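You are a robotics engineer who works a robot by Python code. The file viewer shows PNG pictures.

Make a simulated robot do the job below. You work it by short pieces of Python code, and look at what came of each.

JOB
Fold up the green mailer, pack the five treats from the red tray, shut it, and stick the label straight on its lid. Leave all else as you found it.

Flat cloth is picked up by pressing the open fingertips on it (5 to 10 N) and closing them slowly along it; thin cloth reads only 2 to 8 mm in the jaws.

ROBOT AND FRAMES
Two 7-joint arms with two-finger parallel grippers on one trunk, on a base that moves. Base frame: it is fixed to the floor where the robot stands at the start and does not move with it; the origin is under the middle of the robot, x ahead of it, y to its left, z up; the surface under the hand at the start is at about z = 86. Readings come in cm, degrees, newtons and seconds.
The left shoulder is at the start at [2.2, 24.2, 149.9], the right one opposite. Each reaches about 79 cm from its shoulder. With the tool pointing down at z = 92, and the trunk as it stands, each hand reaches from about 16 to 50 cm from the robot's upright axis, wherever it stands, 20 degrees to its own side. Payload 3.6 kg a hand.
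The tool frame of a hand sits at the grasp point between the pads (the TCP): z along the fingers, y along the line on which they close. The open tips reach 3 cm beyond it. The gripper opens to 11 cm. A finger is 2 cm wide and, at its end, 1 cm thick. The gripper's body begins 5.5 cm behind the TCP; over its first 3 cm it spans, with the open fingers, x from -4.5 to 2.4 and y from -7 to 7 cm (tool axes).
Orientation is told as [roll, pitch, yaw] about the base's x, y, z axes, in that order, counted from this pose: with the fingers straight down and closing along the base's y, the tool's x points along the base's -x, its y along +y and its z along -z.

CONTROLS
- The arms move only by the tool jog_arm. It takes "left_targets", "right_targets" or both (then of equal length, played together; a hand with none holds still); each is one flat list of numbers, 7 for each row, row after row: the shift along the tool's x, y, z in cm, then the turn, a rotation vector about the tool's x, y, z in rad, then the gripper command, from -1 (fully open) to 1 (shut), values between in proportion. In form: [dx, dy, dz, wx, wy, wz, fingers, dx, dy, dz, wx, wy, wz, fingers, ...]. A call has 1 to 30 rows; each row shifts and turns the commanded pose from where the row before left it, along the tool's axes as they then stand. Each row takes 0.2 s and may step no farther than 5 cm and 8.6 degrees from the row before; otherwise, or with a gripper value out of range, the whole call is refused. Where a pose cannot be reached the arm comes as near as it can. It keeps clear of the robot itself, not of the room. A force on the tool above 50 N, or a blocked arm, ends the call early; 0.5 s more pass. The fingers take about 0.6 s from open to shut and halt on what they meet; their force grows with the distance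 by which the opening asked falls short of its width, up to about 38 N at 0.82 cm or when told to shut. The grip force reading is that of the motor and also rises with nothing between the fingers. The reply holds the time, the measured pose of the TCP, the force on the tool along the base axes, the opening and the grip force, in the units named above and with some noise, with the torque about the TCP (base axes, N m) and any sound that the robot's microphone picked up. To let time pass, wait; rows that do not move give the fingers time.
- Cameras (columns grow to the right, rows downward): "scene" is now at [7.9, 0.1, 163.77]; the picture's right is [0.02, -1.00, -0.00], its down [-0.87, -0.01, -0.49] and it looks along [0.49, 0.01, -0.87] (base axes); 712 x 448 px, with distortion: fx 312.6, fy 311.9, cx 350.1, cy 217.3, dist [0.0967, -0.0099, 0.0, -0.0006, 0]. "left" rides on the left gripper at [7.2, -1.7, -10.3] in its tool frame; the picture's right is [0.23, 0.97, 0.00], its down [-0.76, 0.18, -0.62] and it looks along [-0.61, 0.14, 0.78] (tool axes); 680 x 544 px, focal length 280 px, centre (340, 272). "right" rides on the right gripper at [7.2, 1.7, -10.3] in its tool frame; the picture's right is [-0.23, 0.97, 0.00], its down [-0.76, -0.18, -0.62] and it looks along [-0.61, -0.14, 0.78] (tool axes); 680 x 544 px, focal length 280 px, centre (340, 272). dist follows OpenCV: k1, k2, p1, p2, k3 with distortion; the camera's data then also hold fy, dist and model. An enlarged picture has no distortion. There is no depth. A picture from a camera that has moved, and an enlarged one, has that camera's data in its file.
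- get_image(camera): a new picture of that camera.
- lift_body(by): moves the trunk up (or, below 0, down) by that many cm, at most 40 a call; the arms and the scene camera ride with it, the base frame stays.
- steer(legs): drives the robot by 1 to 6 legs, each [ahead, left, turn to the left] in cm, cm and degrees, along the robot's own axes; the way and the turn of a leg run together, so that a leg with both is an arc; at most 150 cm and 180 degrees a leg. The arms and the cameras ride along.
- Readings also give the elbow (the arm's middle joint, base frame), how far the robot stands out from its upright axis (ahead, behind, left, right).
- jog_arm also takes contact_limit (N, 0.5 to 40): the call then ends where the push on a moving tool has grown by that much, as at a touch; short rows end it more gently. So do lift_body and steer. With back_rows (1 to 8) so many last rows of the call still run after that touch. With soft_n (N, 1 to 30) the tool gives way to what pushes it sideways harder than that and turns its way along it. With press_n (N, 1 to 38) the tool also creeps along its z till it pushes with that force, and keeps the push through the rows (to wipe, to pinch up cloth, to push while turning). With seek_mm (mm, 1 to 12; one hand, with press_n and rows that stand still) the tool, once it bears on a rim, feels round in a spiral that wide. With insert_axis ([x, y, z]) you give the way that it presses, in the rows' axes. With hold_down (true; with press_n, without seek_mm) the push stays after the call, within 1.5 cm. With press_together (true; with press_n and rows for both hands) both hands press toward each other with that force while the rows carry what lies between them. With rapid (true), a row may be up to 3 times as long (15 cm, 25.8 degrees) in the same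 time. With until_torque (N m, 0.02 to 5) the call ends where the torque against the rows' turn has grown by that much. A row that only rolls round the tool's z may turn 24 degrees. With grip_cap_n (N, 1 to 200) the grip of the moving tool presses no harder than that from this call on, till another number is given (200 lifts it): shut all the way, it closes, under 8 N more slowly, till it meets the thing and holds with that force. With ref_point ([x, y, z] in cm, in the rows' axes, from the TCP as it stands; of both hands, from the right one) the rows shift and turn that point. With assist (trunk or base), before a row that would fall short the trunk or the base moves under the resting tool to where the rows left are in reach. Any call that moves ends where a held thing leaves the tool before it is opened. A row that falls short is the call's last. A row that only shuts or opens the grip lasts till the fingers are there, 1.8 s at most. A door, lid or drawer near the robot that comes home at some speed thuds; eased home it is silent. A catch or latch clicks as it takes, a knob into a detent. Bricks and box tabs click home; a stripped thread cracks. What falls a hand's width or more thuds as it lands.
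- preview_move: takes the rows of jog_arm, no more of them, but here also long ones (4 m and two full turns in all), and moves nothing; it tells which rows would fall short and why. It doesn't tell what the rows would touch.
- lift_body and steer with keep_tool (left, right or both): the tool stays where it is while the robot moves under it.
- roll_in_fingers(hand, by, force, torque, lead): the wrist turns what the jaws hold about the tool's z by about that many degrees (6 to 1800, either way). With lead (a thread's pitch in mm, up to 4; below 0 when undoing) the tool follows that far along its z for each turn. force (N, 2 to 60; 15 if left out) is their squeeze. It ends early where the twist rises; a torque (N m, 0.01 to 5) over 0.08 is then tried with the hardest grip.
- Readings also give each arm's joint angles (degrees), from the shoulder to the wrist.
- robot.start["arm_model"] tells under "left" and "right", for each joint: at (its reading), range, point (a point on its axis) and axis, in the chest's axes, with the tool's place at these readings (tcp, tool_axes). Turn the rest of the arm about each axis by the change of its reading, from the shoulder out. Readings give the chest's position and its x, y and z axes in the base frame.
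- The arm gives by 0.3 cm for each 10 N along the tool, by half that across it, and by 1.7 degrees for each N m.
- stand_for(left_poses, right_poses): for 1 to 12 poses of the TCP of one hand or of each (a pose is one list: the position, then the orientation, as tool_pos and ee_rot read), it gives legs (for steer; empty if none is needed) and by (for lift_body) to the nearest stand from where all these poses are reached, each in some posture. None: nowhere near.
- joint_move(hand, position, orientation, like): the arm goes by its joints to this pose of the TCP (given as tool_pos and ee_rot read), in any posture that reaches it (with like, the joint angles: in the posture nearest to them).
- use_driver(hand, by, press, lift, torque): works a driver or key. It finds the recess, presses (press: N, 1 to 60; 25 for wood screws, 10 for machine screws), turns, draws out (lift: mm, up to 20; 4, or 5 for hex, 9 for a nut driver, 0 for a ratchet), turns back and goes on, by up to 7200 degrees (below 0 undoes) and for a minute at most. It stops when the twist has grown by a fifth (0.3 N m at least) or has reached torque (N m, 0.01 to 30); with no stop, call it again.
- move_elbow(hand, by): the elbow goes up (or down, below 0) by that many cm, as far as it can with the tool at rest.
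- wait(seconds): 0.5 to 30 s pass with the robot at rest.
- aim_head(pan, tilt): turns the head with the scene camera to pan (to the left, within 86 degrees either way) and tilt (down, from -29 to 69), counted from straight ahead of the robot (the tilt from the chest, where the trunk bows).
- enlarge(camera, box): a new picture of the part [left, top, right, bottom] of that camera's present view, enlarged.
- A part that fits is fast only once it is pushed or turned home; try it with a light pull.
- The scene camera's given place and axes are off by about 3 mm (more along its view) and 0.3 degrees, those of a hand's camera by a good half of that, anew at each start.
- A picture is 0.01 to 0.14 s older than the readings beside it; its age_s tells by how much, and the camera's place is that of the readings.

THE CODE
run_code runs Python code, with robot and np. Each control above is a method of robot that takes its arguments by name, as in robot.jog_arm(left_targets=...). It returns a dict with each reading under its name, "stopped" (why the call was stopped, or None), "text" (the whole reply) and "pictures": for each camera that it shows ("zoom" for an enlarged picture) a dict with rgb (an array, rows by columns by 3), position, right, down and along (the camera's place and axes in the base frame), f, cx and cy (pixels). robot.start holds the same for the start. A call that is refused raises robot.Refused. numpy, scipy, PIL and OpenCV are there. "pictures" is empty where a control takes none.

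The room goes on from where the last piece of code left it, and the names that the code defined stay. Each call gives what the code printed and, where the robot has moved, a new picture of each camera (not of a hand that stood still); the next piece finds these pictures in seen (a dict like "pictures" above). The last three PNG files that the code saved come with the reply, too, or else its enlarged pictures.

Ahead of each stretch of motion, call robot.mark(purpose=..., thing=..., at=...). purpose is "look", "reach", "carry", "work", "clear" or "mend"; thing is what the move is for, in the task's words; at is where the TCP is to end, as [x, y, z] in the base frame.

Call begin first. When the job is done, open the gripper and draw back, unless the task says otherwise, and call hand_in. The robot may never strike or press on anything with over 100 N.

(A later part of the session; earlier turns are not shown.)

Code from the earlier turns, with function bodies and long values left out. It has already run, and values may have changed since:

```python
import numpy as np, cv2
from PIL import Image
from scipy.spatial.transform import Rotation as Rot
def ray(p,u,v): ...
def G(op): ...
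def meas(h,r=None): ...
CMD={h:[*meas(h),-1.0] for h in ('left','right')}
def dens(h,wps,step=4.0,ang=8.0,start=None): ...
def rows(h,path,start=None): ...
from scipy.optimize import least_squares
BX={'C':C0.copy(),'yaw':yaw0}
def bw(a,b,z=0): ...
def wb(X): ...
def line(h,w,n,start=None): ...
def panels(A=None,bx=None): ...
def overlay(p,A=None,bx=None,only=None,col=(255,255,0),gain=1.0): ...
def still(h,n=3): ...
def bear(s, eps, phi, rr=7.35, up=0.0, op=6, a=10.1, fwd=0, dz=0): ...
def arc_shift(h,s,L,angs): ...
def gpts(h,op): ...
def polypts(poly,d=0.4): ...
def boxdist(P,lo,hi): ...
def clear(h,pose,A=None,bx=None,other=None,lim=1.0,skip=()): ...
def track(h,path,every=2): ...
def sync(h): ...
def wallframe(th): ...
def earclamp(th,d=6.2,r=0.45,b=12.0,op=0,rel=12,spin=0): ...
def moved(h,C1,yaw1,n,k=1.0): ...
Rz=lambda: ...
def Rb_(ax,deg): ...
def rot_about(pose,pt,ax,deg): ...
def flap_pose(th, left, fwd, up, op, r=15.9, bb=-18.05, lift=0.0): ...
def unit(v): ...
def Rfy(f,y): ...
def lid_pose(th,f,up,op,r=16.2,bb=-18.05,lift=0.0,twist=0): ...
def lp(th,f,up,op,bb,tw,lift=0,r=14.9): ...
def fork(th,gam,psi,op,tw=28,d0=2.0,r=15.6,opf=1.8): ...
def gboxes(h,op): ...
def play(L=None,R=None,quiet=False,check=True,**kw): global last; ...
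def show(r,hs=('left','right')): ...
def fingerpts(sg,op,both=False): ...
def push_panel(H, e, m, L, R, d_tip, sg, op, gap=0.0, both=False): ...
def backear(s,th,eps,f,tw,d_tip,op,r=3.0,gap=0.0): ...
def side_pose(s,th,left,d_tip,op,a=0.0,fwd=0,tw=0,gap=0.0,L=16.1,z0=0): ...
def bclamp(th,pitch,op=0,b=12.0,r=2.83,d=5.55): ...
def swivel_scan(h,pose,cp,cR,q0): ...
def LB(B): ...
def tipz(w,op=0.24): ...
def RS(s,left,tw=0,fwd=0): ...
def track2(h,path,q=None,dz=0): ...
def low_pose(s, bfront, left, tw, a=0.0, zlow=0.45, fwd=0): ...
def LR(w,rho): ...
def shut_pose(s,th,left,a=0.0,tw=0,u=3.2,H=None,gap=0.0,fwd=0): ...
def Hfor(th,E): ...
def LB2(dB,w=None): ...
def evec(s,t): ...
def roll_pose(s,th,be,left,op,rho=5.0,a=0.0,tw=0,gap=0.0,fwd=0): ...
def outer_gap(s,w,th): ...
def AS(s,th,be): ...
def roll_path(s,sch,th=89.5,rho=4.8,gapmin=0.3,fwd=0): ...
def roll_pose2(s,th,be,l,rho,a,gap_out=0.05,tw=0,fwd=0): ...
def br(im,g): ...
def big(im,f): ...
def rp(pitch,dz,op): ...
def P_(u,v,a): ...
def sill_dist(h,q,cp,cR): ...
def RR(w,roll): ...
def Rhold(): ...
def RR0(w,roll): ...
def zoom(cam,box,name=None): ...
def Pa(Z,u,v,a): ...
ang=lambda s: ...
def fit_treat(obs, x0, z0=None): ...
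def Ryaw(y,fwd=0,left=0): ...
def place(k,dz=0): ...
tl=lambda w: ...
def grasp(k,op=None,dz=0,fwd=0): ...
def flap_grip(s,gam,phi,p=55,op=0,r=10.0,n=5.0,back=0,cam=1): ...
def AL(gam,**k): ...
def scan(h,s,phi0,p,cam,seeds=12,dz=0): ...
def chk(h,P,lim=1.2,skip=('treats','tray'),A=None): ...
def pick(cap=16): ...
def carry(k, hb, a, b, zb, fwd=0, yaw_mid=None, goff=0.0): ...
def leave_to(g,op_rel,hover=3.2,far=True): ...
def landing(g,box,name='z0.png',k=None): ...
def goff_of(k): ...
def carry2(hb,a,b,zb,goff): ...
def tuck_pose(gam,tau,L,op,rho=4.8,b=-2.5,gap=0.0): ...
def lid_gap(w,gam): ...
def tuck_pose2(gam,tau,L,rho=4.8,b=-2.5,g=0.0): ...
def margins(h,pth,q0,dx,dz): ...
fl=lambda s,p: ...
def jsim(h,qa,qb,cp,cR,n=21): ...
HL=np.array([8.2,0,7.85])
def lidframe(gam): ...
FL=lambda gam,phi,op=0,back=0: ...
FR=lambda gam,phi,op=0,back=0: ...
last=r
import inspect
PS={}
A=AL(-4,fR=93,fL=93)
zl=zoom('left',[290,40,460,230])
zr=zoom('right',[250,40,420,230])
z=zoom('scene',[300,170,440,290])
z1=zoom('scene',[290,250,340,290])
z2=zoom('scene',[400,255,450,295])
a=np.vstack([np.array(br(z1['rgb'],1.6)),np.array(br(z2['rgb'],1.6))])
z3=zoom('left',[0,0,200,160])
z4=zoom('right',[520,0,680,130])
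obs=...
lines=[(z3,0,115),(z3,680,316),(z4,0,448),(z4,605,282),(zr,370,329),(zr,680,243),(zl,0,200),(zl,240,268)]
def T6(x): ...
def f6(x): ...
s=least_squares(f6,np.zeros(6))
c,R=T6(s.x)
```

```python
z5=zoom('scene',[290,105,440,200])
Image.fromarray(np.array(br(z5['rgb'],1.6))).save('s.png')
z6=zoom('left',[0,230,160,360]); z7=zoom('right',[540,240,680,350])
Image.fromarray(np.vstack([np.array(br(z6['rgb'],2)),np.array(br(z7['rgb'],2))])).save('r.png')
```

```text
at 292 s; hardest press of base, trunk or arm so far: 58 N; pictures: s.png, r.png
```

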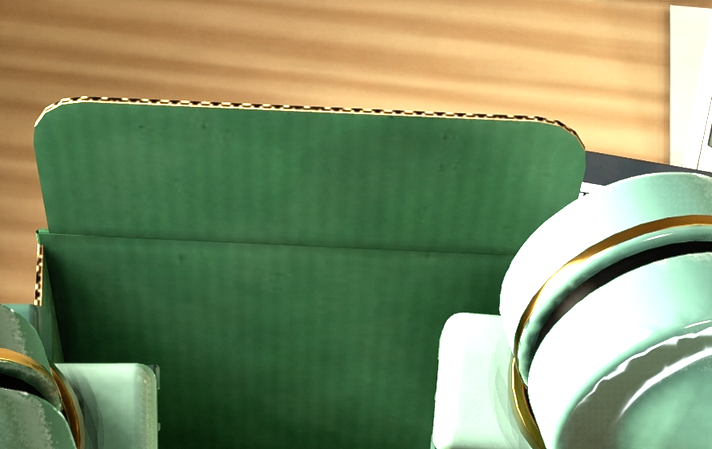

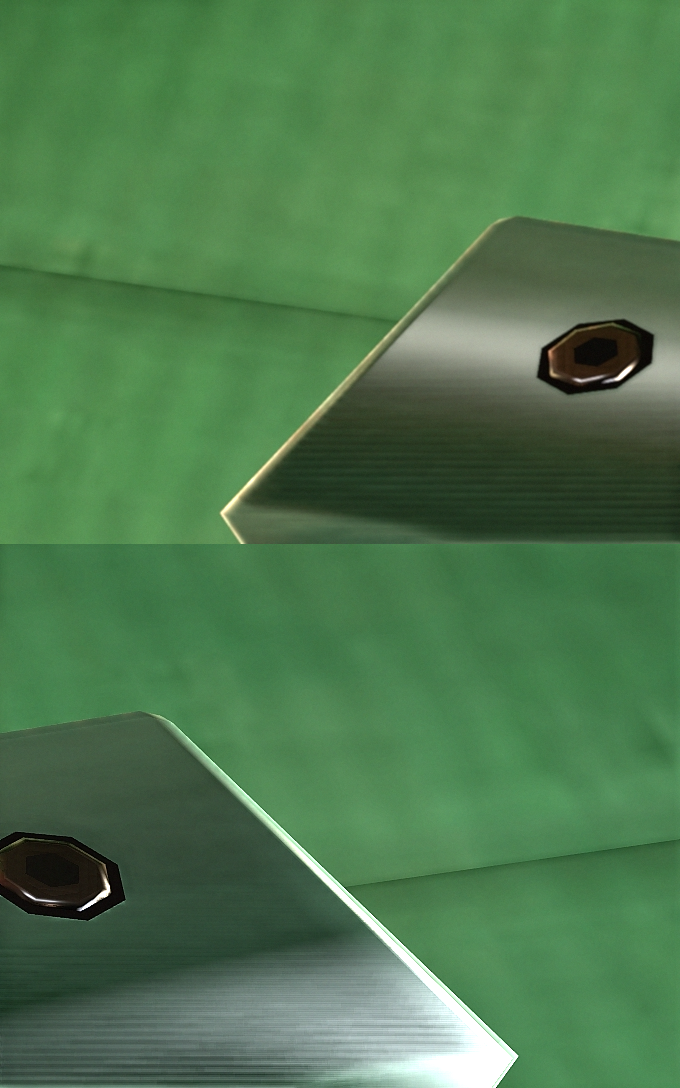

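```python
Ls=[(z5,48,234),(z5,505,253),(z6,0,265),(z6,395,321),(z7,350,342),(z7,680,295)]
ax=R[:,1]
def fl(x):
    P0=bw(x[0],0,x[1]); e=[]
    for p,u,v in Ls:
        o,d=ray(p,u,v); n=np.cross(d,ax); n/=np.linalg.norm(n); e.append((P0-o)@n)
    return e
s2=least_squares(fl,[9,23]); print(s2.x.round(2),np.round(s2.fun,2))
Hc=c+R@HL; print('hinge',wb(Hc).round(2)); d=s2.x+[0.12,0]-wb(Hc)[[0,2]]; print(np.linalg.norm(d),np.degrees(np.arctan2(-d[0],d[1])))
# top edge
o,dd=ray(z5,330,108); 
for t in np.arange(55,68,1.0):
    X=wb(o+t*dd); print(t,X.round(1),np.linalg.norm(X[[0,2]]-s2.x).round(2))
```

```text
[ 8.89 23.29] [ 0.06 -0.08 -0.07 -0.02  0.05  0.06]
hinge [7.5  0.32 8.34]
15.02798783683483 -5.763068643047936
55.0 [ 7.3 -0.5 32.6] 9.44
56.0 [ 8.  -0.5 31.9] 8.64
57.0 [ 8.8 -0.5 31.2] 7.9
58.0 [ 9.5 -0.5 30.5] 7.21
59.0 [10.2 -0.5 29.8] 6.61
60.0 [10.9 -0.5 29.1] 6.11
61.0 [11.6 -0.5 28.4] 5.75
62.0 [12.3 -0.5 27.7] 5.54
63.0 [13.  -0.5 27. ] 5.51
64.0 [13.7 -0.5 26.2] 5.66
65.0 [14.4 -0.5 25.5] 5.98
66.0 [15.1 -0.5 24.8] 6.43
67.0 [15.8 -0.5 24.1] 7.0
at 292 s; hardest press of base, trunk or arm so far: 58 N; pictures: none, as the robot has not moved
```

```python
Hh=bw(7.5,0.35,8.15); axb=Rz()@Rot.from_euler('z',-0.15,degrees=True).as_matrix()@np.array([0,1.,0])
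def lidrot(w,dg,dz):
    Q=Rot.from_rotvec(-np.radians(dg)*axb).as_matrix()
    return [Hh+Q@(w[0]-Hh)+np.array([0,0,dz]),Q@w[1],w[2]]
L0=list(CMD['left']); R0=list(CMD['right'])
dgs=np.linspace(0,50.7,9)[1:]
PL=[lidrot(L0,g,-0.4*min(1,g/15)) for g in dgs]; PR=[lidrot(R0,g,-0.15*min(1,g/15)) for g in dgs]
for h,P in (('left',PL),('right',PR)):
    Q,E,EL=track2(h,P); print(h,Q[-1].round(0),E.max().round(2),EL[-1].round(1), wb(P[-1][0]+3*P[-1][1][:,2]).round(2))
print(robot.preview_move(left_targets=rows('left',PL),right_targets=rows('right',PR))['text'])
```

```text
left [ -1.  19. -61.  81. -74. -71. 140.] 0.0 [  2.6  22.7 113.5] [-2.14 10.89 10.68]
right [  23.   25.  -97.   92.  -24. -103.  148.] 0.0 [ 13.1 -43.8 116.5] [ -2.38 -10.86  11.18]
every row is in reach
at 292 s; hardest press of base, trunk or arm so far: 58 N; pictures: scene
```

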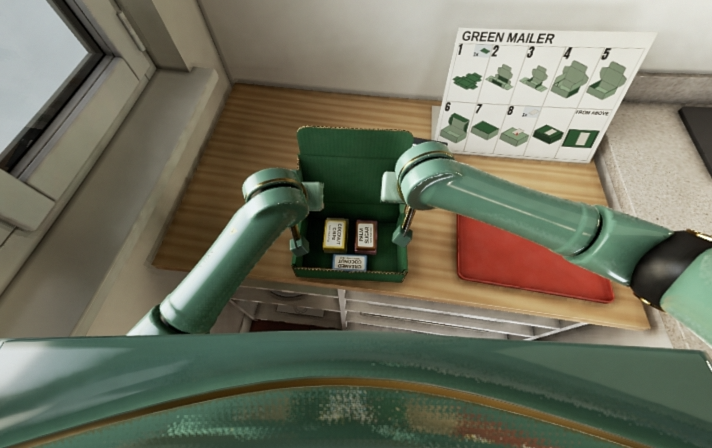

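```python
BX['C']=BX['C']+Rz()@np.array([-0.68,0.35,0]); BX['yaw']+=-0.15
for g,wl,wr in zip(dgs,PL,PR):
    A=AL(g-5.7,fR=93,fL=93)
    print(round(g-5.7,1),clear('left',wl,A=A,lim=1.6,skip=('treats','tray','fL')),clear('right',wr,A=A,lim=1.6,skip=('treats','tray','fR')))
for h,w in (('left',PL[-1]),('right',PR[-1])):
    for n,Q in gpts(h,0.2).items():
        W=Q@w[1].T+w[0]; print(h,n,W.min(0).round(1),W.max(0).round(1))
```

```text
0.6 [] []
7.0 [] []
13.3 [] []
19.7 [] []
26.0 [] []
32.3 [] []
38.7 [] []
45.0 [] []
left f+ [35.1  1.8 95.9] [37.7  2.9 98. ]
left f- [35.1  0.8 95.9] [37.7  1.9 98.1]
left u+ [28.6  1.8 96. ] [35.2  3.4 98.4]
left u- [28.6  0.3 96. ] [35.2  1.9 98.5]
left body [23.  -3.6 94.8] [ 29.3   7.4 100.5]
left lump [23.3 -0.6 99.7] [ 29.5   4.7 102.3]
left wrist [11.5 -2.1 93.8] [ 23.4   5.8 102.4]
left cam [20.5 -2.1 87.6] [25.4  1.8 92.4]
right f+ [ 34.  -19.9  96.4] [ 37.  -18.7  99. ]
right f- [ 34.  -20.9  96.4] [ 36.9 -19.7  98.9]
right u+ [ 27.7 -19.8  97. ] [ 34.6 -17.8 100.5]
right u- [ 27.6 -21.3  96.9] [ 34.5 -19.3 100.4]
right body [ 21.7 -24.9  96.8] [ 29.4 -13.5 103.4]
right lump [ 23.  -22.2 101.6] [ 29.6 -16.5 105.2]
right wrist [ 10.3 -23.   96.9] [ 23.7 -14.3 107.2]
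right cam [ 18.3 -19.1  90.4] [ 24.  -14.8  95.9]
at 292 s; hardest press of base, trunk or arm so far: 58 N; pictures: none, as the robot has not moved
```

```python
robot.mark(purpose='work',thing='green mailer lid',at=PR[-1][0].round(1).tolist())
r=play(PL,PR,contact_limit=16)
print(r['left_joint angles'],r['right_joint angles'],r['left_elbow'])
```

```text
t 296.9 stopped: None
  left [34.62, 1.92, 97.27] [-34.0, -86.3, 34.2] F [-0.2, 1.1, 0.9] T [-0.03, 0.04, 0.03] op 0.22 gf 37.6 elb [1.02, 21.62, 113.21]
  right [33.95, -19.89, 98.14] [9.4, -76.1, -12.9] F [0.6, -2.1, -1.0] T [0.12, 0.22, 0.06] op 0.23 gf 38.0 elb [12.09, -44.16, 116.27]
  > hardest press of base, trunk or arm so far: 58 N
  > stops so far: 2, the hardest at 51 N
[-4.0, 16.7, -55.8, 81.0, -79.2, -67.2, 138.9] [21.7, 25.5, -93.9, 92.4, -25.9, -100.5, 145.4] [1.02, 21.62, 113.21]
at 297 s; hardest press of base, trunk or arm so far: 58 N; pictures: scene, right, left
```

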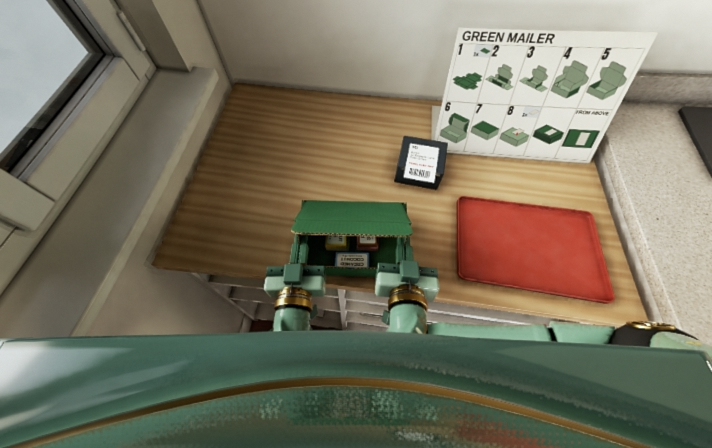

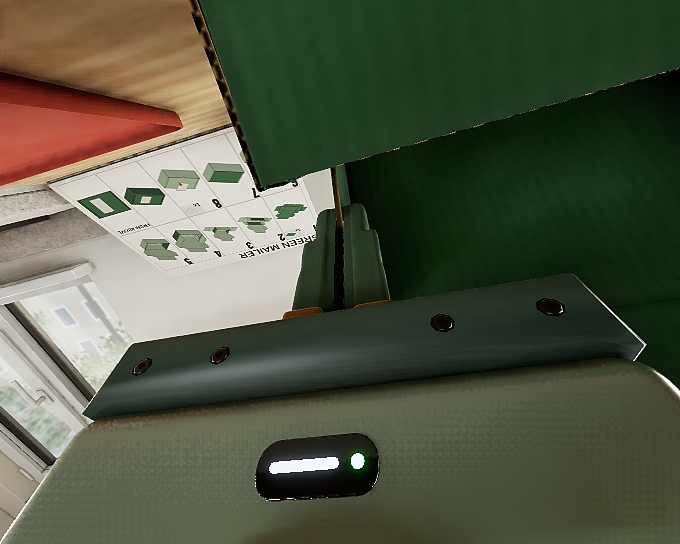

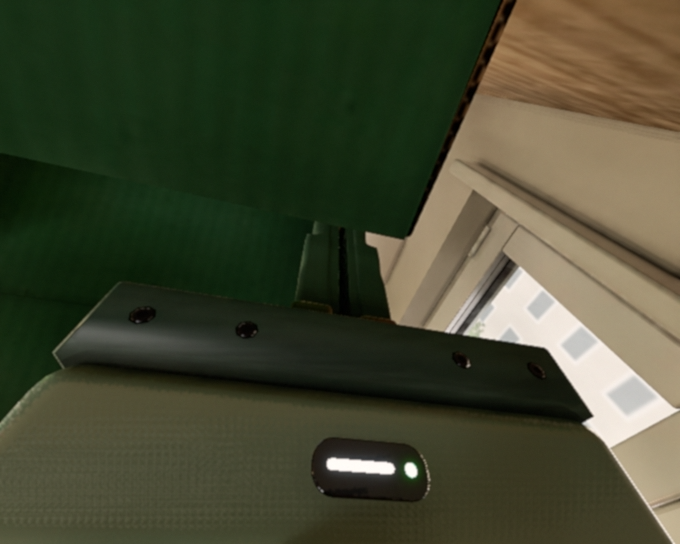

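```python
A=AL(45,fR=92,fL=92)
z=zoom('scene',[275,185,430,295])
Image.fromarray(np.vstack([np.array(br(z['rgb'],1.6)),overlay(z,A,gain=1.6)])).save('s.png')
ZLs=zoom('scene',[385,125,460,195]); Image.fromarray(np.array(big(ZLs['rgb'],2))).save('lab.png')
zs=zoom('scene',[490,100,615,165]); Image.fromarray(np.array(big(zs['rgb'],2))).save('sheet.png')
```

```text
at 297 s; hardest press of base, trunk or arm so far: 58 N; pictures: s.png, lab.png, sheet.png
```

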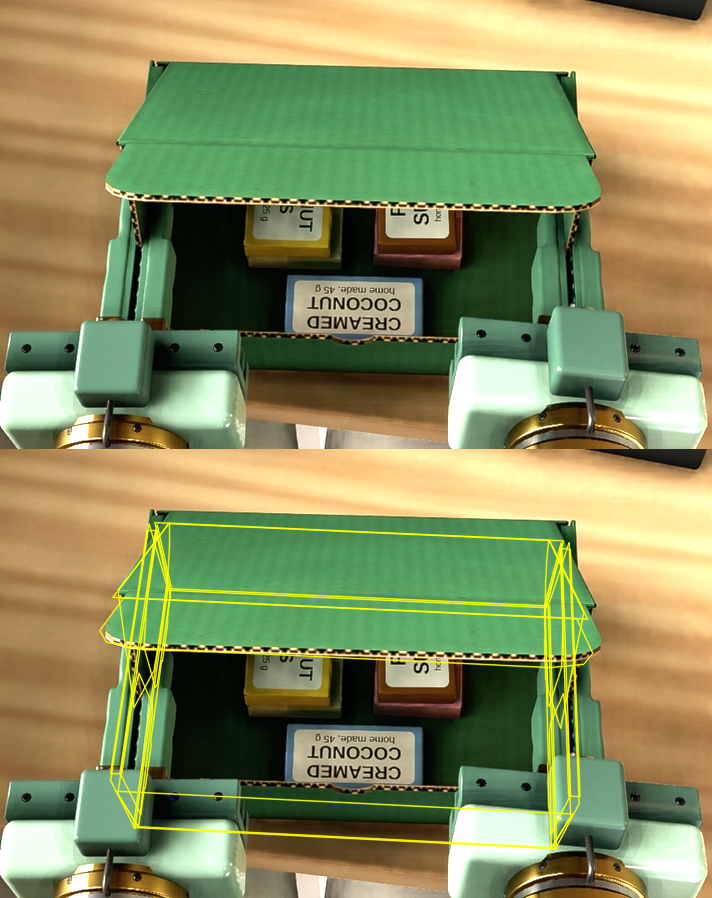

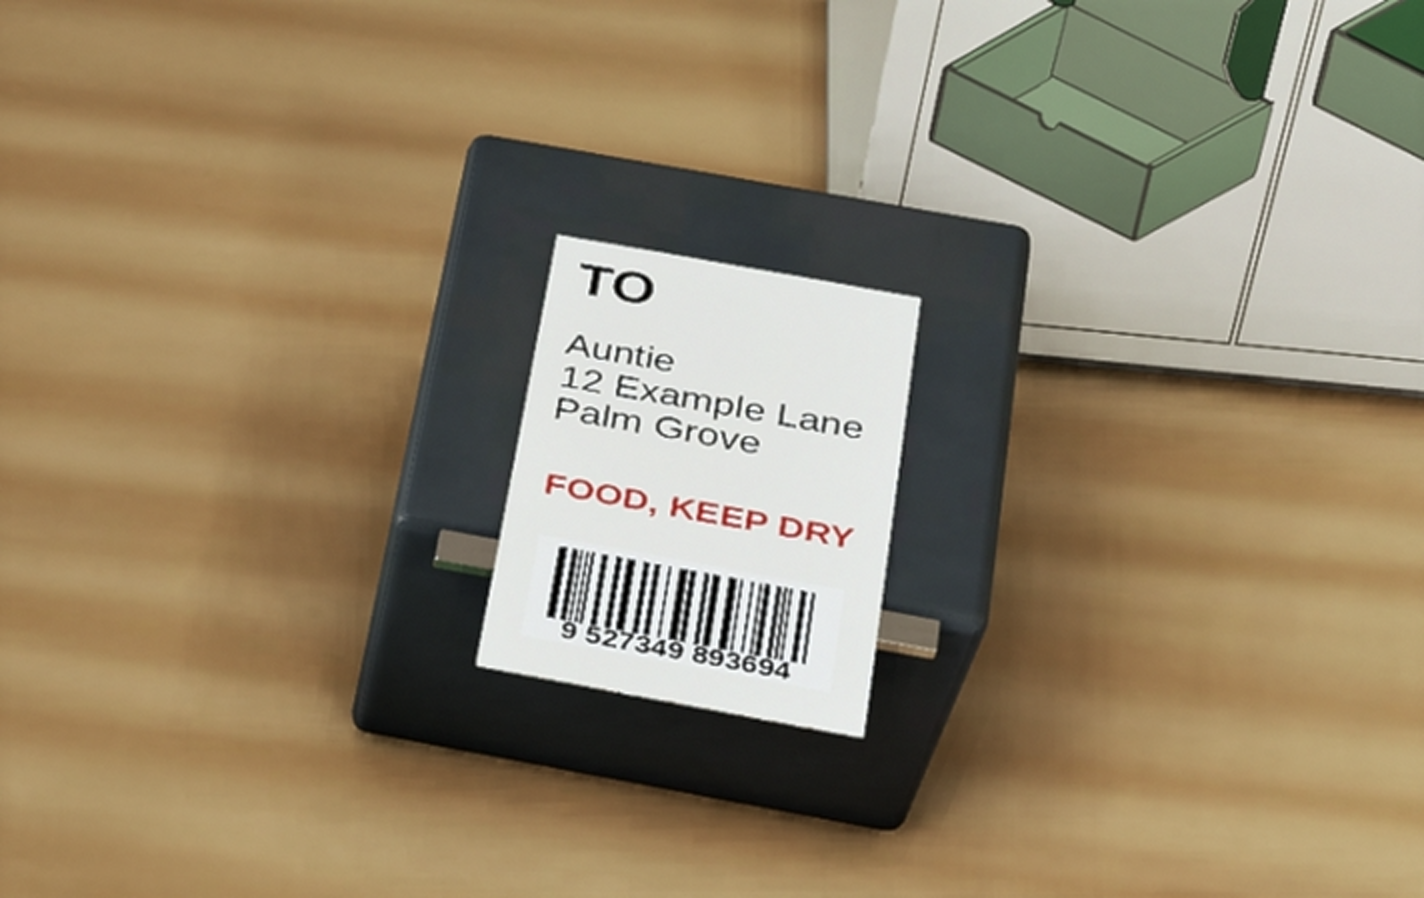

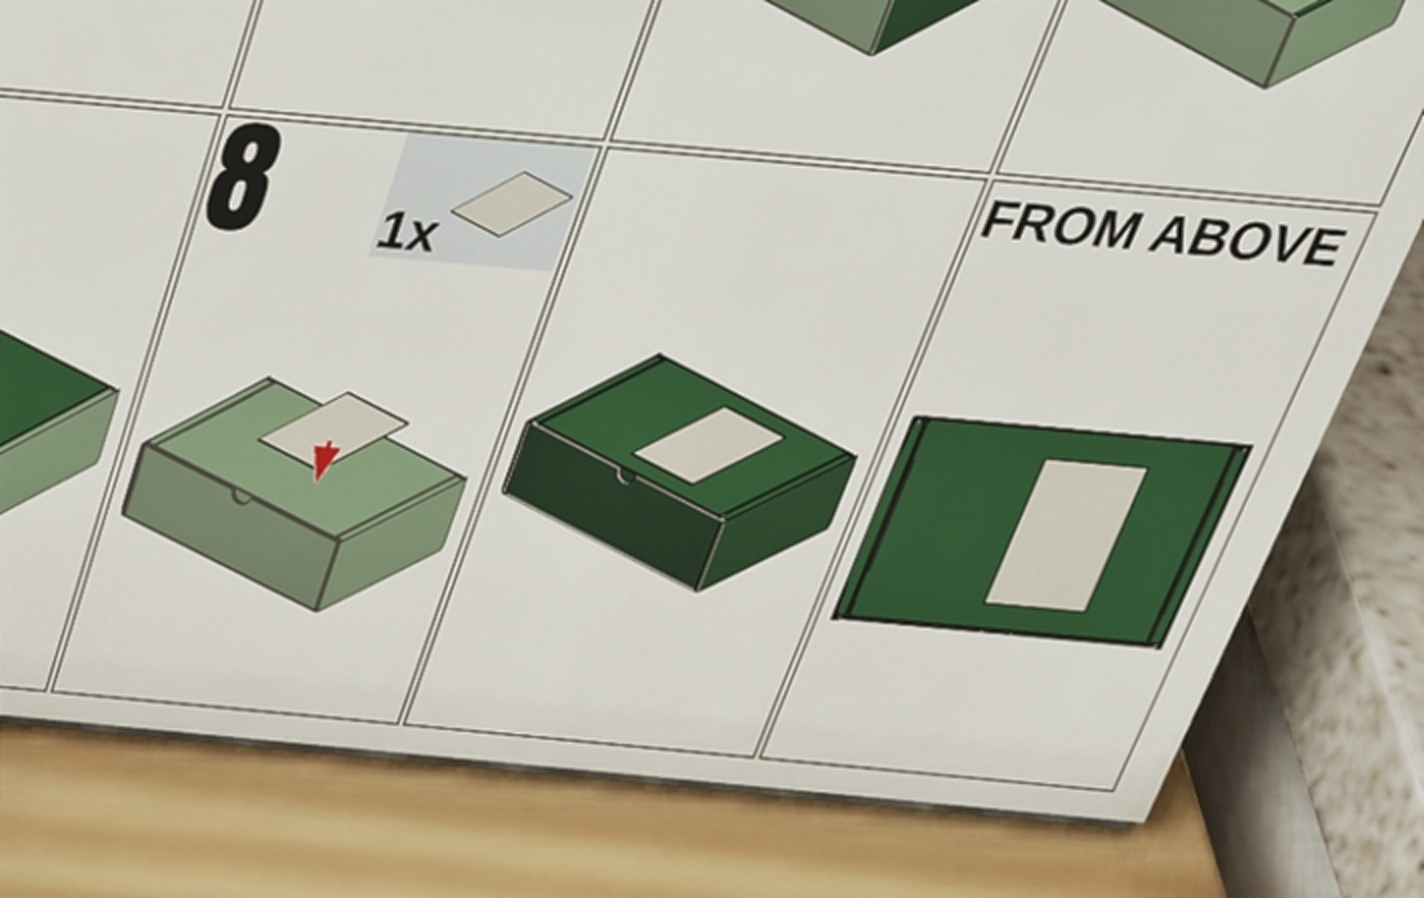

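```python
zr=zoom('right',[170,0,400,200]); zl=zoom('left',[300,20,540,260])
Image.fromarray(np.vstack([np.array(br(zr['rgb'],2)),np.array(br(zl['rgb'],2))])).save('r.png')
za=zoom('scene',[290,190,350,240]); zb=zoom('scene',[365,190,425,240])
Image.fromarray(np.vstack([np.array(br(za['rgb'],1.4)),np.array(br(zb['rgb'],1.4))])).save('s.png')
```

```text
at 297 s; hardest press of base, trunk or arm so far: 58 N; pictures: r.png, s.png
```

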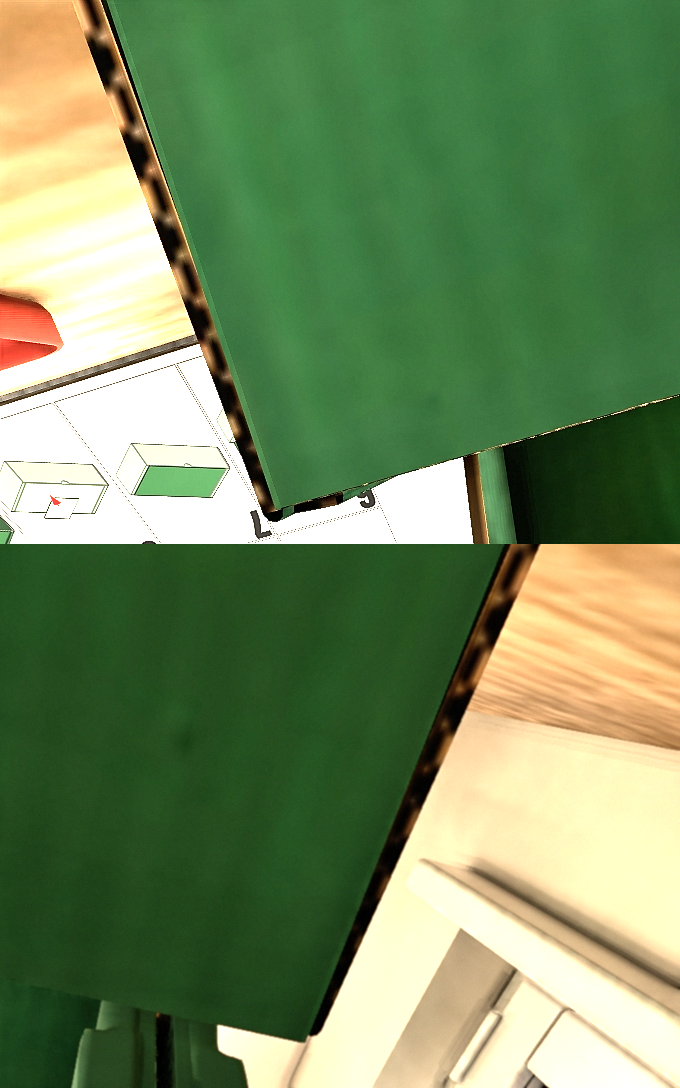

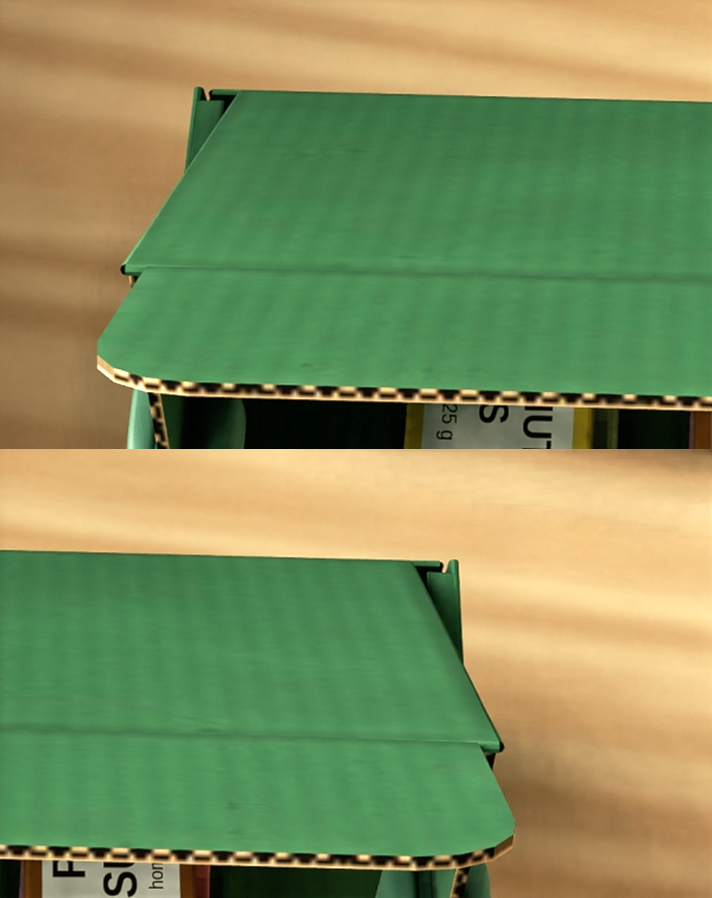

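```python
def fit6(obs,lines=(),lidobs=(),g0=45,w_tilt=0.0):
    def T(x): return BX['C']+x[:3], Rz()@Rot.from_rotvec(np.radians(x[3:6])).as_matrix()
    def f(x):
        c,R=T(x); e=[]
        H,rh,nh=lidframe(x[6])
        allo=list(obs)+[(p,u,v,H+r_*rh+np.array([0,b_,0])-n_*nh) for p,u,v,(r_,b_,n_) in lidobs]
        for p,u,v,X in allo:
            o,d=ray(p,u,v); w=c+R@np.array(X)-o; e+=list(w-d*(w@d))
        for p,u,v,X in lines:
            o,d=ray(p,u,v); n=np.cross(d,R[:,1]); n/=np.linalg.norm(n); e.append((c+R@np.array(X)-o)@n)
        return np.r_[e,1e-3*(x[6]-g0),w_tilt*x[2:5]]
    s=least_squares(f,np.r_[np.zeros(6),g0]); n=3*(len(obs)+len(lidobs))
    c,R=T(s.x); print('c',c.round(2),'box-frame shift',wb(c).round(2),'rot',s.x[3:6].round(2),'gam',round(s.x[6],1))
    print(np.linalg.norm(s.fun[:n].reshape(-1,3),axis=1).round(2),s.fun[n:n+len(lines)].round(2))
    for X in [(8,12,0),(8,-12,0),(-8,12,0),(-8,-12,0),(8.2,0,7.85)]: print(X,wb(c+R@np.array(X)).round(2))
    return c,R,s.x
obs=[(za,198,88,(7.93,12.2,7.85)),(zb,454,560-449,(7.93,-12.2,7.85)),(zr,277,511,(-8.42,-12.05,7.5)),(zl,306,1041-544,(-8.42,12.05,7.5))]
lines=[(z,250,370,(-8.05,0,-0.1)),(z,448,375,(-8.05,0,-0.1)),(z,245,334,(-8.33,0,7.5)),(z,450,339,(-8.33,0,7.5)),(zr,680,395,(-8.42,0,7.5))]
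lid=[(za,141,267,(15.35,10.65,0.12)),(zb,480,743-449,(15.35,-10.65,0.12)),(za,238,92,(0,11.15,0.12)),(zb,414,563-449,(0,-11.15,0.12))]
c,R,x=fit6(obs,lines,lid)
```

```text
c [39.66 -9.14 86.6 ] box-frame shift [ 0.9  -0.37  0.38] rot [-0.32 -1.22  1.09] gam 46.5
[0.12 0.14 0.09 0.17 0.19 0.05 0.33 0.36] [-0.15 -0.21 -0.   -0.06  0.03]
(8, 12, 0) [ 8.67 11.78  0.48]
(8, -12, 0) [  9.12 -12.22   0.62]
(-8, 12, 0) [-7.33 11.47  0.14]
(-8, -12, 0) [ -6.87 -12.52   0.28]
(8.2, 0, 7.85) [ 8.92 -0.18  8.4 ]
at 297 s; hardest press of base, trunk or arm so far: 58 N; pictures: none, as the robot has not moved
```

```python
Kw=c+R@(HL+15.35*lidframe(x[6])[1]); Hw=c+R@HL
BX['C']=np.array([39.66,-9.14,86.22]); BX['yaw']=BX['yaw']+1.09
print(BX,wb(Kw).round(2),wb(Hw).round(2),[ (g,(HL+15.35*lidframe(g)[1]).round(2)) for g in (45,46,47)])
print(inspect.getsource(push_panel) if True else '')
Lnow=list(CMD['left'])
for b in (-2.5,1,3,5):
    P=[tuck_pose(46,t,45,7.5,5.5,b) for t in (-8,10,30,50)]+[tuck_pose2(46,t,L,b=b) for t,L in ((80,40),(106,36))]
    Q,E,EL=track2('right',dens('right',[P[0]],4,8)+P)
    print('b',b,'E',E[-7:].round(1),Q[-6].round(0),Q[-1].round(0),EL[-1].round(0))
    for w,t in zip(P,(-8,10,30,50,80,106)):
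        print('  ',t,w[0].round(1),round((1-w[2])*5.5,1),clear('right',w,A=AL(46,fR=92,fL=92,T=t),other=Lnow,lim=3,skip=('treats','tray','T','Lid')))
```

```text
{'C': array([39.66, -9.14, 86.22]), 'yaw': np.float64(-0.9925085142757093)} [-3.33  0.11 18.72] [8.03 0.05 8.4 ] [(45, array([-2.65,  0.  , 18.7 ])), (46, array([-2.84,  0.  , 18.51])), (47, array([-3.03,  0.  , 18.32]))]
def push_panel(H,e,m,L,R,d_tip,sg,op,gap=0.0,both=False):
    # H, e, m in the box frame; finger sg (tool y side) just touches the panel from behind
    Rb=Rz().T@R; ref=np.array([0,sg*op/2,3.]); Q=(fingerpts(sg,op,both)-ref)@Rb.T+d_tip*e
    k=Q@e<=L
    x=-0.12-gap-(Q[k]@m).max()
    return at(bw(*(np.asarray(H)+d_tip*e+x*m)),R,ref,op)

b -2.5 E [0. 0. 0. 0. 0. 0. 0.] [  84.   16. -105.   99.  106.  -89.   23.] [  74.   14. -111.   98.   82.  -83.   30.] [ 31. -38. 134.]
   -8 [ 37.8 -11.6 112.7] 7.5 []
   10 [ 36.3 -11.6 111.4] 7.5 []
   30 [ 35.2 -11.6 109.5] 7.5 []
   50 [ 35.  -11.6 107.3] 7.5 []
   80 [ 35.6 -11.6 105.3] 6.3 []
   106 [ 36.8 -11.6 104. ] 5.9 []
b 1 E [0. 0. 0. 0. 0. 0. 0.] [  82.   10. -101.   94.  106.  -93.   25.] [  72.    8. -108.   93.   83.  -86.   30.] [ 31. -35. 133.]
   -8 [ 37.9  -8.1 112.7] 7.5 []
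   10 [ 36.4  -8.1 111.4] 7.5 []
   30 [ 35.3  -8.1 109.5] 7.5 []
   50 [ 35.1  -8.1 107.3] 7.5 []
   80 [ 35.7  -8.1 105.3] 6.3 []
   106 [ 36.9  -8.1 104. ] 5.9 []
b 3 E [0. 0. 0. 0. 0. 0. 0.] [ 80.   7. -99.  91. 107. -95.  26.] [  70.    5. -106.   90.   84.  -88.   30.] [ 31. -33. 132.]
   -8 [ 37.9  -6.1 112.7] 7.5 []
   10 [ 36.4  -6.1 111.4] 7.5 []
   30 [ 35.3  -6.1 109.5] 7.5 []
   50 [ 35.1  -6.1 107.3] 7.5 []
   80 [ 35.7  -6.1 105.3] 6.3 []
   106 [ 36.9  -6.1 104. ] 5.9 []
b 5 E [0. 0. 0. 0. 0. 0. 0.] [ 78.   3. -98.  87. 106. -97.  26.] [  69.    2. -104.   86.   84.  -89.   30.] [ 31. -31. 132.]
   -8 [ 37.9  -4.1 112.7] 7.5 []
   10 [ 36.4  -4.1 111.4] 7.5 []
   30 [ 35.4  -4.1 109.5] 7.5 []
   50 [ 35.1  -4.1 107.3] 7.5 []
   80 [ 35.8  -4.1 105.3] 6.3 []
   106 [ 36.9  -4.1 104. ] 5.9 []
at 297 s; hardest press of base, trunk or arm so far: 58 N; pictures: none, as the robot has not moved
```

```python
from scipy.spatial.transform import Slerp
from scipy.interpolate import PchipInterpolator
def spline(h,keys,n,start=None):
    # keys: list of (s, tip position (world) or None, R or None, op or None); s in 0..1
    p0,R0,g0=start or CMD[h]
    K=[(0,p0+3*R0[:,2],R0,(1-g0)*5.5)]+list(keys)
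    S=np.linspace(0,1,n+1)[1:]
    kp=[(k[0],k[1]) for k in K if k[1] is not None]; kr=[(k[0],k[2]) for k in K if k[2] is not None]; ko=[(k[0],k[3]) for k in K if k[3] is not None]
    P=PchipInterpolator([k[0] for k in kp],np.array([k[1] for k in kp]))(S)
    Rs=Slerp([k[0] for k in kr],Rot.from_matrix([k[1] for k in kr]))(S).as_matrix()
    O=np.interp(S,[k[0] for k in ko],[k[1] for k in ko])
    out=[[p-3*R[:,2],R,G(o)] for p,R,o in zip(P,Rs,O)]
    pp,RR=p0,R0; ms=ma=0
    for w in out:
        ms=max(ms,np.linalg.norm(w[0]-pp)); ma=max(ma,np.degrees(np.linalg.norm(Rot.from_matrix(RR.T@w[1]).as_rotvec()))); pp,RR=w[0],w[1]
    print('max step',round(ms,2),'max ang',round(ma,1))
    return out
tip=lambda w: w[0]+3*w[1][:,2]
BT=2.0
Rn=list(CMD['right']); w0=[Rn[0],Rn[1],G(2.0)]; w1=[Rn[0]-4.4*Rn[1][:,2],Rn[1],G(2.0)]
wT=tuck_pose(46.5,-14,45,7.5,5.5,BT)
print(wb(tip(Rn)).round(1),wb(tip(w1)).round(1),wb(tip(wT)).round(1))
Pa=[w0,w0]+line('right',w1,2,start=w0)
Pb=spline('right',[(0.25,bw(-9,-16,14.5),None,2.0),(0.55,bw(-8.5,-17.5,24),None,3),(0.75,bw(-6,-10,28),None,6),(0.9,bw(-4.8,-1.5,27),wT[1],7.5),(1,tip(wT),wT[1],7.5)],18,start=w1)
A=AL(46.5,fR=91,fL=92,T=0)
for i,w in enumerate(Pa+Pb):
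    print(i,wb(tip(w)).round(1),clear('right',w,A=A,other=Lnow,lim=2.0,skip=('treats','tray')))
Q,E,EL=track2('right',Pa+Pb); print(Q.round(0)[::3],E.max(),EL[::4].round(0))
print(robot.preview_move(right_targets=rows('right',Pa+Pb))['text'])
print(clear('left',Lnow,A=AL(46.5,fL=92,T=106),lim=2,skip=('treats','tray')))
```

```text
[ -2.8 -10.8  11.2] [ -7.1 -10.6  12.2] [-1.3  2.  23.7]
max step 3.69 max ang 7.1
0 [ -2.8 -10.8  11.2] [('f+', 'fR', 1.3), ('f-', 'fR', 0.6), ('u+', 'fR', 1.4), ('u-', 'fR', 0.6)]
1 [ -2.8 -10.8  11.2] [('f+', 'fR', 1.3), ('f-', 'fR', 0.6), ('u+', 'fR', 1.4), ('u-', 'fR', 0.6)]
2 [ -4.9 -10.7  11.7] [('f+', 'fR', 1.3), ('f-', 'fR', 0.6)]
3 [ -7.1 -10.6  12.2] [('f-', 'fR', 1.9)]
4 [ -7.7 -12.2  12.3] []
5 [ -8.3 -13.6  12.8] []
6 [ -8.7 -14.8  13.4] []
7 [ -9.  -15.7  14.1] []
8 [ -9.  -16.2  15. ] []
9 [ -8.9 -16.6  16.5] []
10 [ -8.9 -17.   18.5] []
11 [ -8.8 -17.3  20.6] []
12 [ -8.6 -17.4  22.6] []
13 [ -8.5 -17.5  24.1] []
14 [ -8.  -16.4  25.6] []
15 [ -7.2 -14.1  27. ] []
16 [ -6.3 -11.3  27.9] []
17 [-5.8 -8.6 28. ] []
18 [-5.4 -5.2 27.7] []
19 [-4.9 -2.  27.1] []
20 [-3.7  0.3 25.9] []
21 [-1.3  2.  23.7] [('f+', 'T', 1.7)]
[[  21.   25.  -94.   92.  -26. -101.  145.]
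 [  17.   26.  -94.   97.  -28. -107.  145.]
 [  27.   43. -105.  116.  -21.  -96.  127.]
 [  43.   54. -112.  131.   -7.  -83.  103.]
 [  66.   61. -114.  144.   27.  -76.   74.]
 [  84.   51. -109.  141.   70.  -81.   54.]
 [  91.   25. -106.  119.  100.  -86.   39.]
 [  85.    7. -105.   92.  108.  -89.   24.]] 0.5333200682856568 [[ 12. -44. 116.]
 [ 11. -47. 117.]
 [ 14. -56. 126.]
 [ 17. -59. 135.]
 [ 27. -52. 142.]
 [ 33. -37. 142.]]
right hand would fall short: row 14 (row 14: joint 4 at its end (1 is at the shoulder); short by 1.9 cm and 7.0 degrees; another posture of the arm reaches the last pose; with assist the robot looks for a place from which the rows are in reach)
[('f+', 'T', 1.7), ('f-', 'T', 1.5), ('u+', 'T', 1.1), ('u-', 'T', 0.3), ('f+', 'fL', -0.0), ('f-', 'fL', 0.0), ('u+', 'fL', -0.0), ('u-', 'fL', 0.0), ('f+', 'L1', 1.9), ('u+', 'L1', 2.0), ('f+', 'L2', 1.8), ('u+', 'L2', 2.0), ('f+', 'L3', 1.8), ('u+', 'L3', 2.0)]
at 297 s; hardest press of base, trunk or arm so far: 58 N; pictures: scene
```

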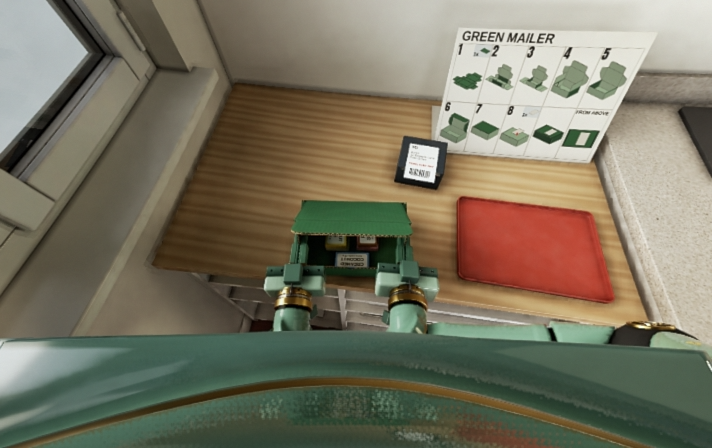

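```python
Pb=spline('right',[(0.2,bw(-7.5,-16,13.5),None,2.0),(0.48,bw(-2.5,-17.5,20.5),None,2.5),(0.72,bw(-1,-11,26),None,6),(0.85,None,wT[1],None),(0.88,bw(-1.3,-2,25.6),None,7.5),(1,tip(wT),wT[1],7.5)],18,start=w1)
for i,w in enumerate(Pa+Pb):
    print(i,wb(tip(w)).round(1),clear('right',w,A=A,other=Lnow,lim=2.0,skip=('treats','tray')))
Q,E,EL=track2('right',Pa+Pb); print(Q.round(0)[::3],E.max(),EL[::4].round(0))
print(robot.preview_move(right_targets=rows('right',Pa+Pb))['text'])
```

```text
max step 3.73 max ang 7.5
0 [ -2.8 -10.8  11.2] [('f+', 'fR', 1.3), ('f-', 'fR', 0.6), ('u+', 'fR', 1.4), ('u-', 'fR', 0.6)]
1 [ -2.8 -10.8  11.2] [('f+', 'fR', 1.3), ('f-', 'fR', 0.6), ('u+', 'fR', 1.4), ('u-', 'fR', 0.6)]
2 [ -4.9 -10.7  11.7] [('f+', 'fR', 1.3), ('f-', 'fR', 0.6)]
3 [ -7.1 -10.6  12.2] [('f-', 'fR', 1.9)]
4 [ -7.4 -12.6  12.3] []
5 [ -7.5 -14.3  12.7] []
6 [ -7.5 -15.5  13.2] []
7 [ -7.4 -16.2  13.8] []
8 [ -6.7 -16.7  14.9] []
9 [ -5.5 -17.1  16.3] []
10 [ -4.1 -17.3  18. ] []
11 [ -3.  -17.5  19.6] []
12 [ -2.3 -17.4  21. ] []
13 [ -1.8 -16.6  22.6] []
14 [ -1.4 -15.   24.3] []
15 [ -1.1 -13.   25.5] []
16 [ -1.  -10.9  26. ] []
17 [-1.1 -8.  25.9] []
18 [-1.2 -4.5 25.8] []
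19 [-1.3 -1.6 25.5] []
20 [-1.3  0.4 24.8] []
21 [-1.3  2.  23.7] [('f+', 'T', 1.7)]
[[  21.   25.  -94.   92.  -26. -101.  145.]
 [  17.   26.  -94.   97.  -28. -107.  145.]
 [  30.   44. -105.  116.  -20.  -93.  126.]
 [  50.   54. -112.  128.   -2.  -75.   99.]
 [  77.   56. -118.  131.   35.  -63.   65.]
 [  96.   41. -119.  125.   77.  -66.   40.]
 [  97.   17. -116.  105.  108.  -76.   21.]
 [  93.    5. -115.   92.  111.  -77.   20.]] 0.0008636066264825059 [[ 12. -44. 116.]
 [ 11. -48. 118.]
 [ 15. -56. 127.]
 [ 21. -58. 138.]
 [ 29. -49. 146.]
 [ 33. -35. 145.]]
every row is in reach
at 297 s; hardest press of base, trunk or arm so far: 58 N; pictures: scene
```

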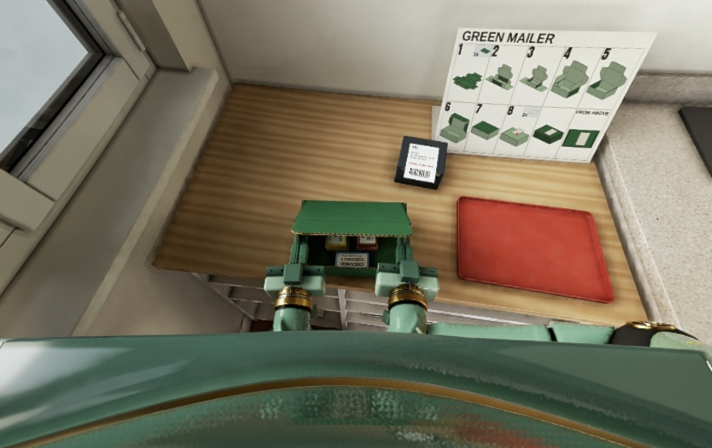

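```python
robot.mark(purpose='reach',thing='tuck flap of the green mailer',at=wT[0].round(1).tolist())
r=play(None,Pa[1:]+Pb)
print(r['right_joint angles'],r['left_force'],r['left_wrist_torque'])
z=zoom('scene',[275,170,430,290]); A=AL(46.5,fR=91,fL=92,T=0)
Image.fromarray(np.vstack([np.array(br(z['rgb'],1.4)),overlay(z,A,gain=1.4)])).save('s.png')
p=robot.get_image(camera='right')['pictures']['right']; Image.fromarray(overlay(p,A,gain=1.4)).save('r.png')
```

```text
t 301.8 stopped: None
  right [38.33, -6.95, 112.73] [-1.5, 0.4, 88.9] F [-0.1, 0.1, 0.5] T [-0.01, 0.01, -0.02] op 7.48 gf 0.1 elb [33.24, -32.47, 144.72]
  > hardest press of base, trunk or arm so far: 58 N
  > stops so far: 2, the hardest at 51 N
[95.5, 3.4, -117.3, 92.0, 113.3, -74.5, 19.1] [-0.3, 0.5, 0.1] [0.15, 0.27, 0.08]
at 302 s; hardest press of base, trunk or arm so far: 58 N; pictures: scene, right, left, s.png, r.png
```

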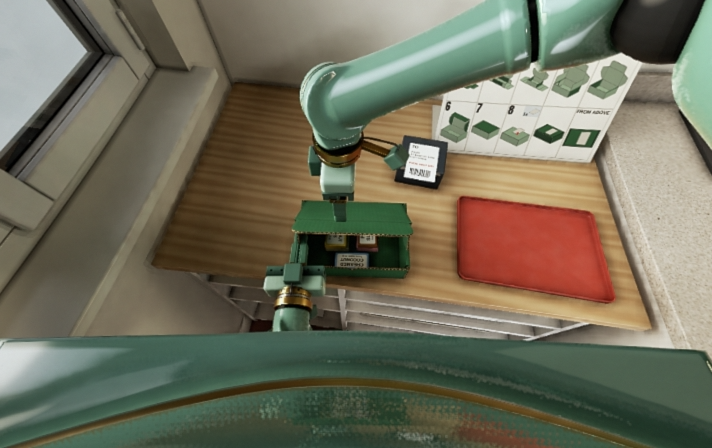

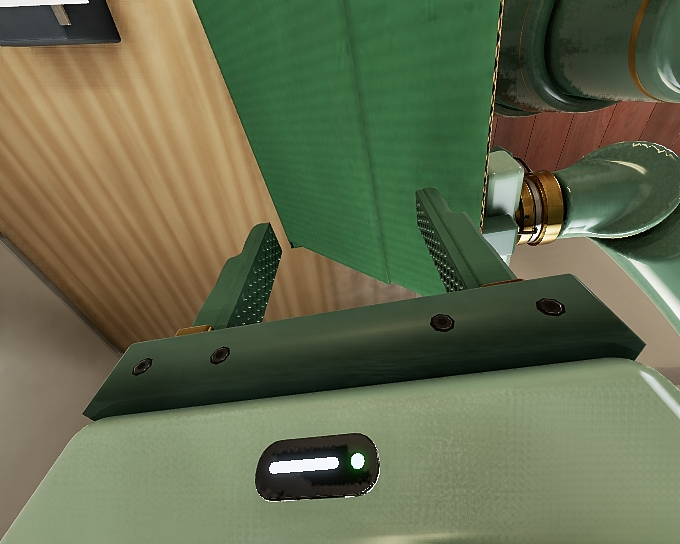

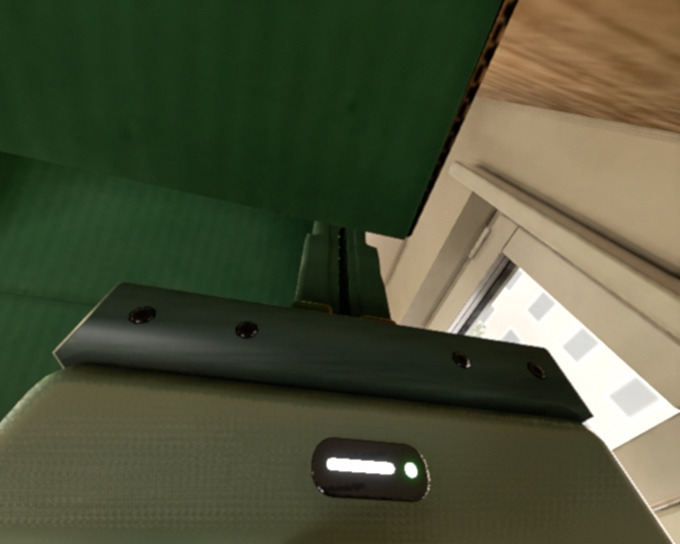

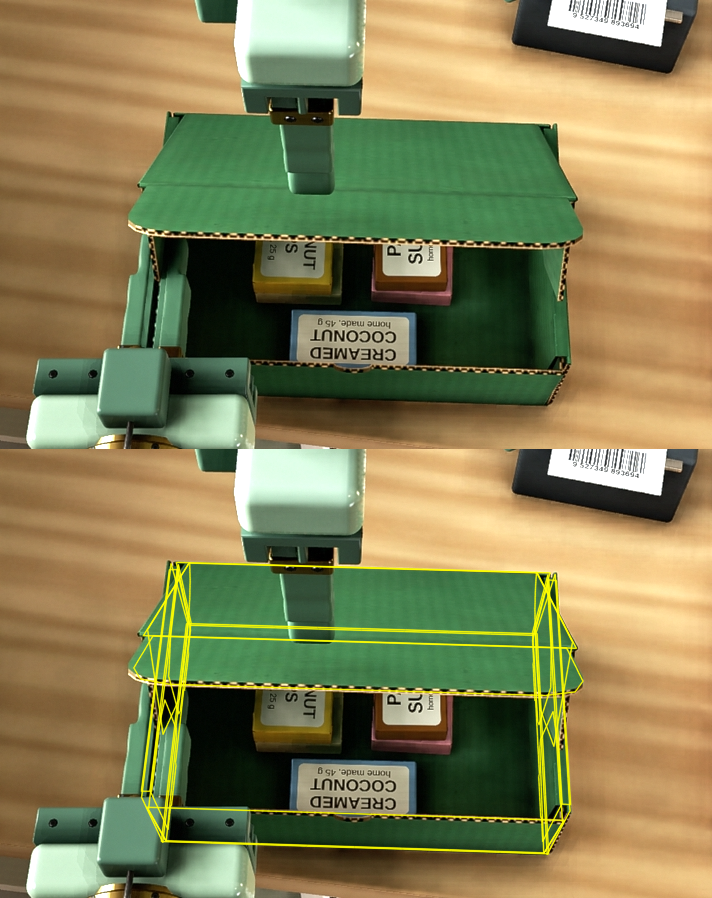

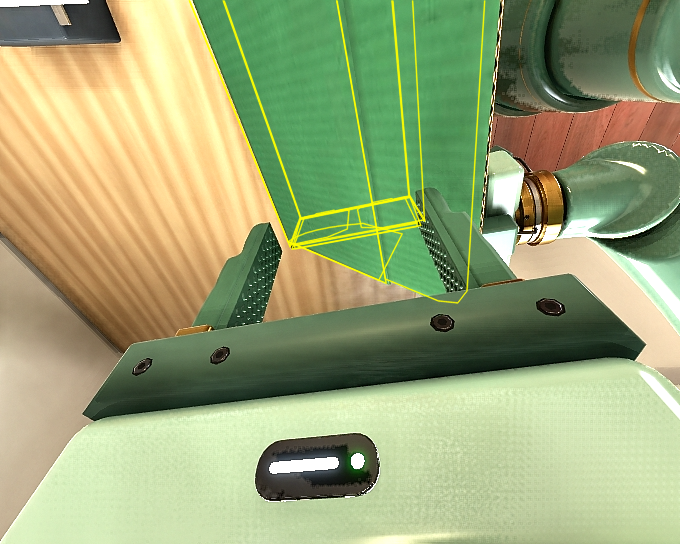

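```python
OFF=Rz()@np.array([-0.38,0,0.25])
sh=lambda w,o=None: [w[0]+(OFF if o is None else o),w[1],w[2]]
P=[sh(tuck_pose(46.5,t,45,7.5,5.5,BT)) for t in (-6,2,10,18,26,34,42,50)]
robot.mark(purpose='work',thing='tuck flap of the green mailer',at=P[-1][0].round(1).tolist())
r=play(None,P,contact_limit=14)
print(r['left_force'],r['left_wrist_torque'],r['left_tool_pos'])
A=AL(46.5,fR=91,fL=92,T=50)
z=zoom('scene',[275,170,430,290])
Image.fromarray(np.vstack([np.array(br(z['rgb'],1.4)),overlay(z,A,gain=1.4)])).save('s.png')
p=robot.get_image(camera='right')['pictures']['right']; Image.fromarray(overlay(p,A,gain=1.4,only=['Lid','T'])).save('r.png')
```

```text
t 305.1 stopped: None
  right [34.92, -6.91, 107.54] [-1.3, 0.1, 88.7] F [1.1, 1.0, 5.0] T [0.02, 0.13, -0.03] op 7.47 gf 0.1 elb [33.29, -31.87, 141.47]
  > hardest press of base, trunk or arm so far: 58 N
  > stops so far: 2, the hardest at 51 N
[-1.3, -1.4, -5.6] [0.17, -0.02, -0.06] [34.56, 1.79, 97.02]
at 305 s; hardest press of base, trunk or arm so far: 58 N; pictures: scene, right, left, s.png, r.png
```

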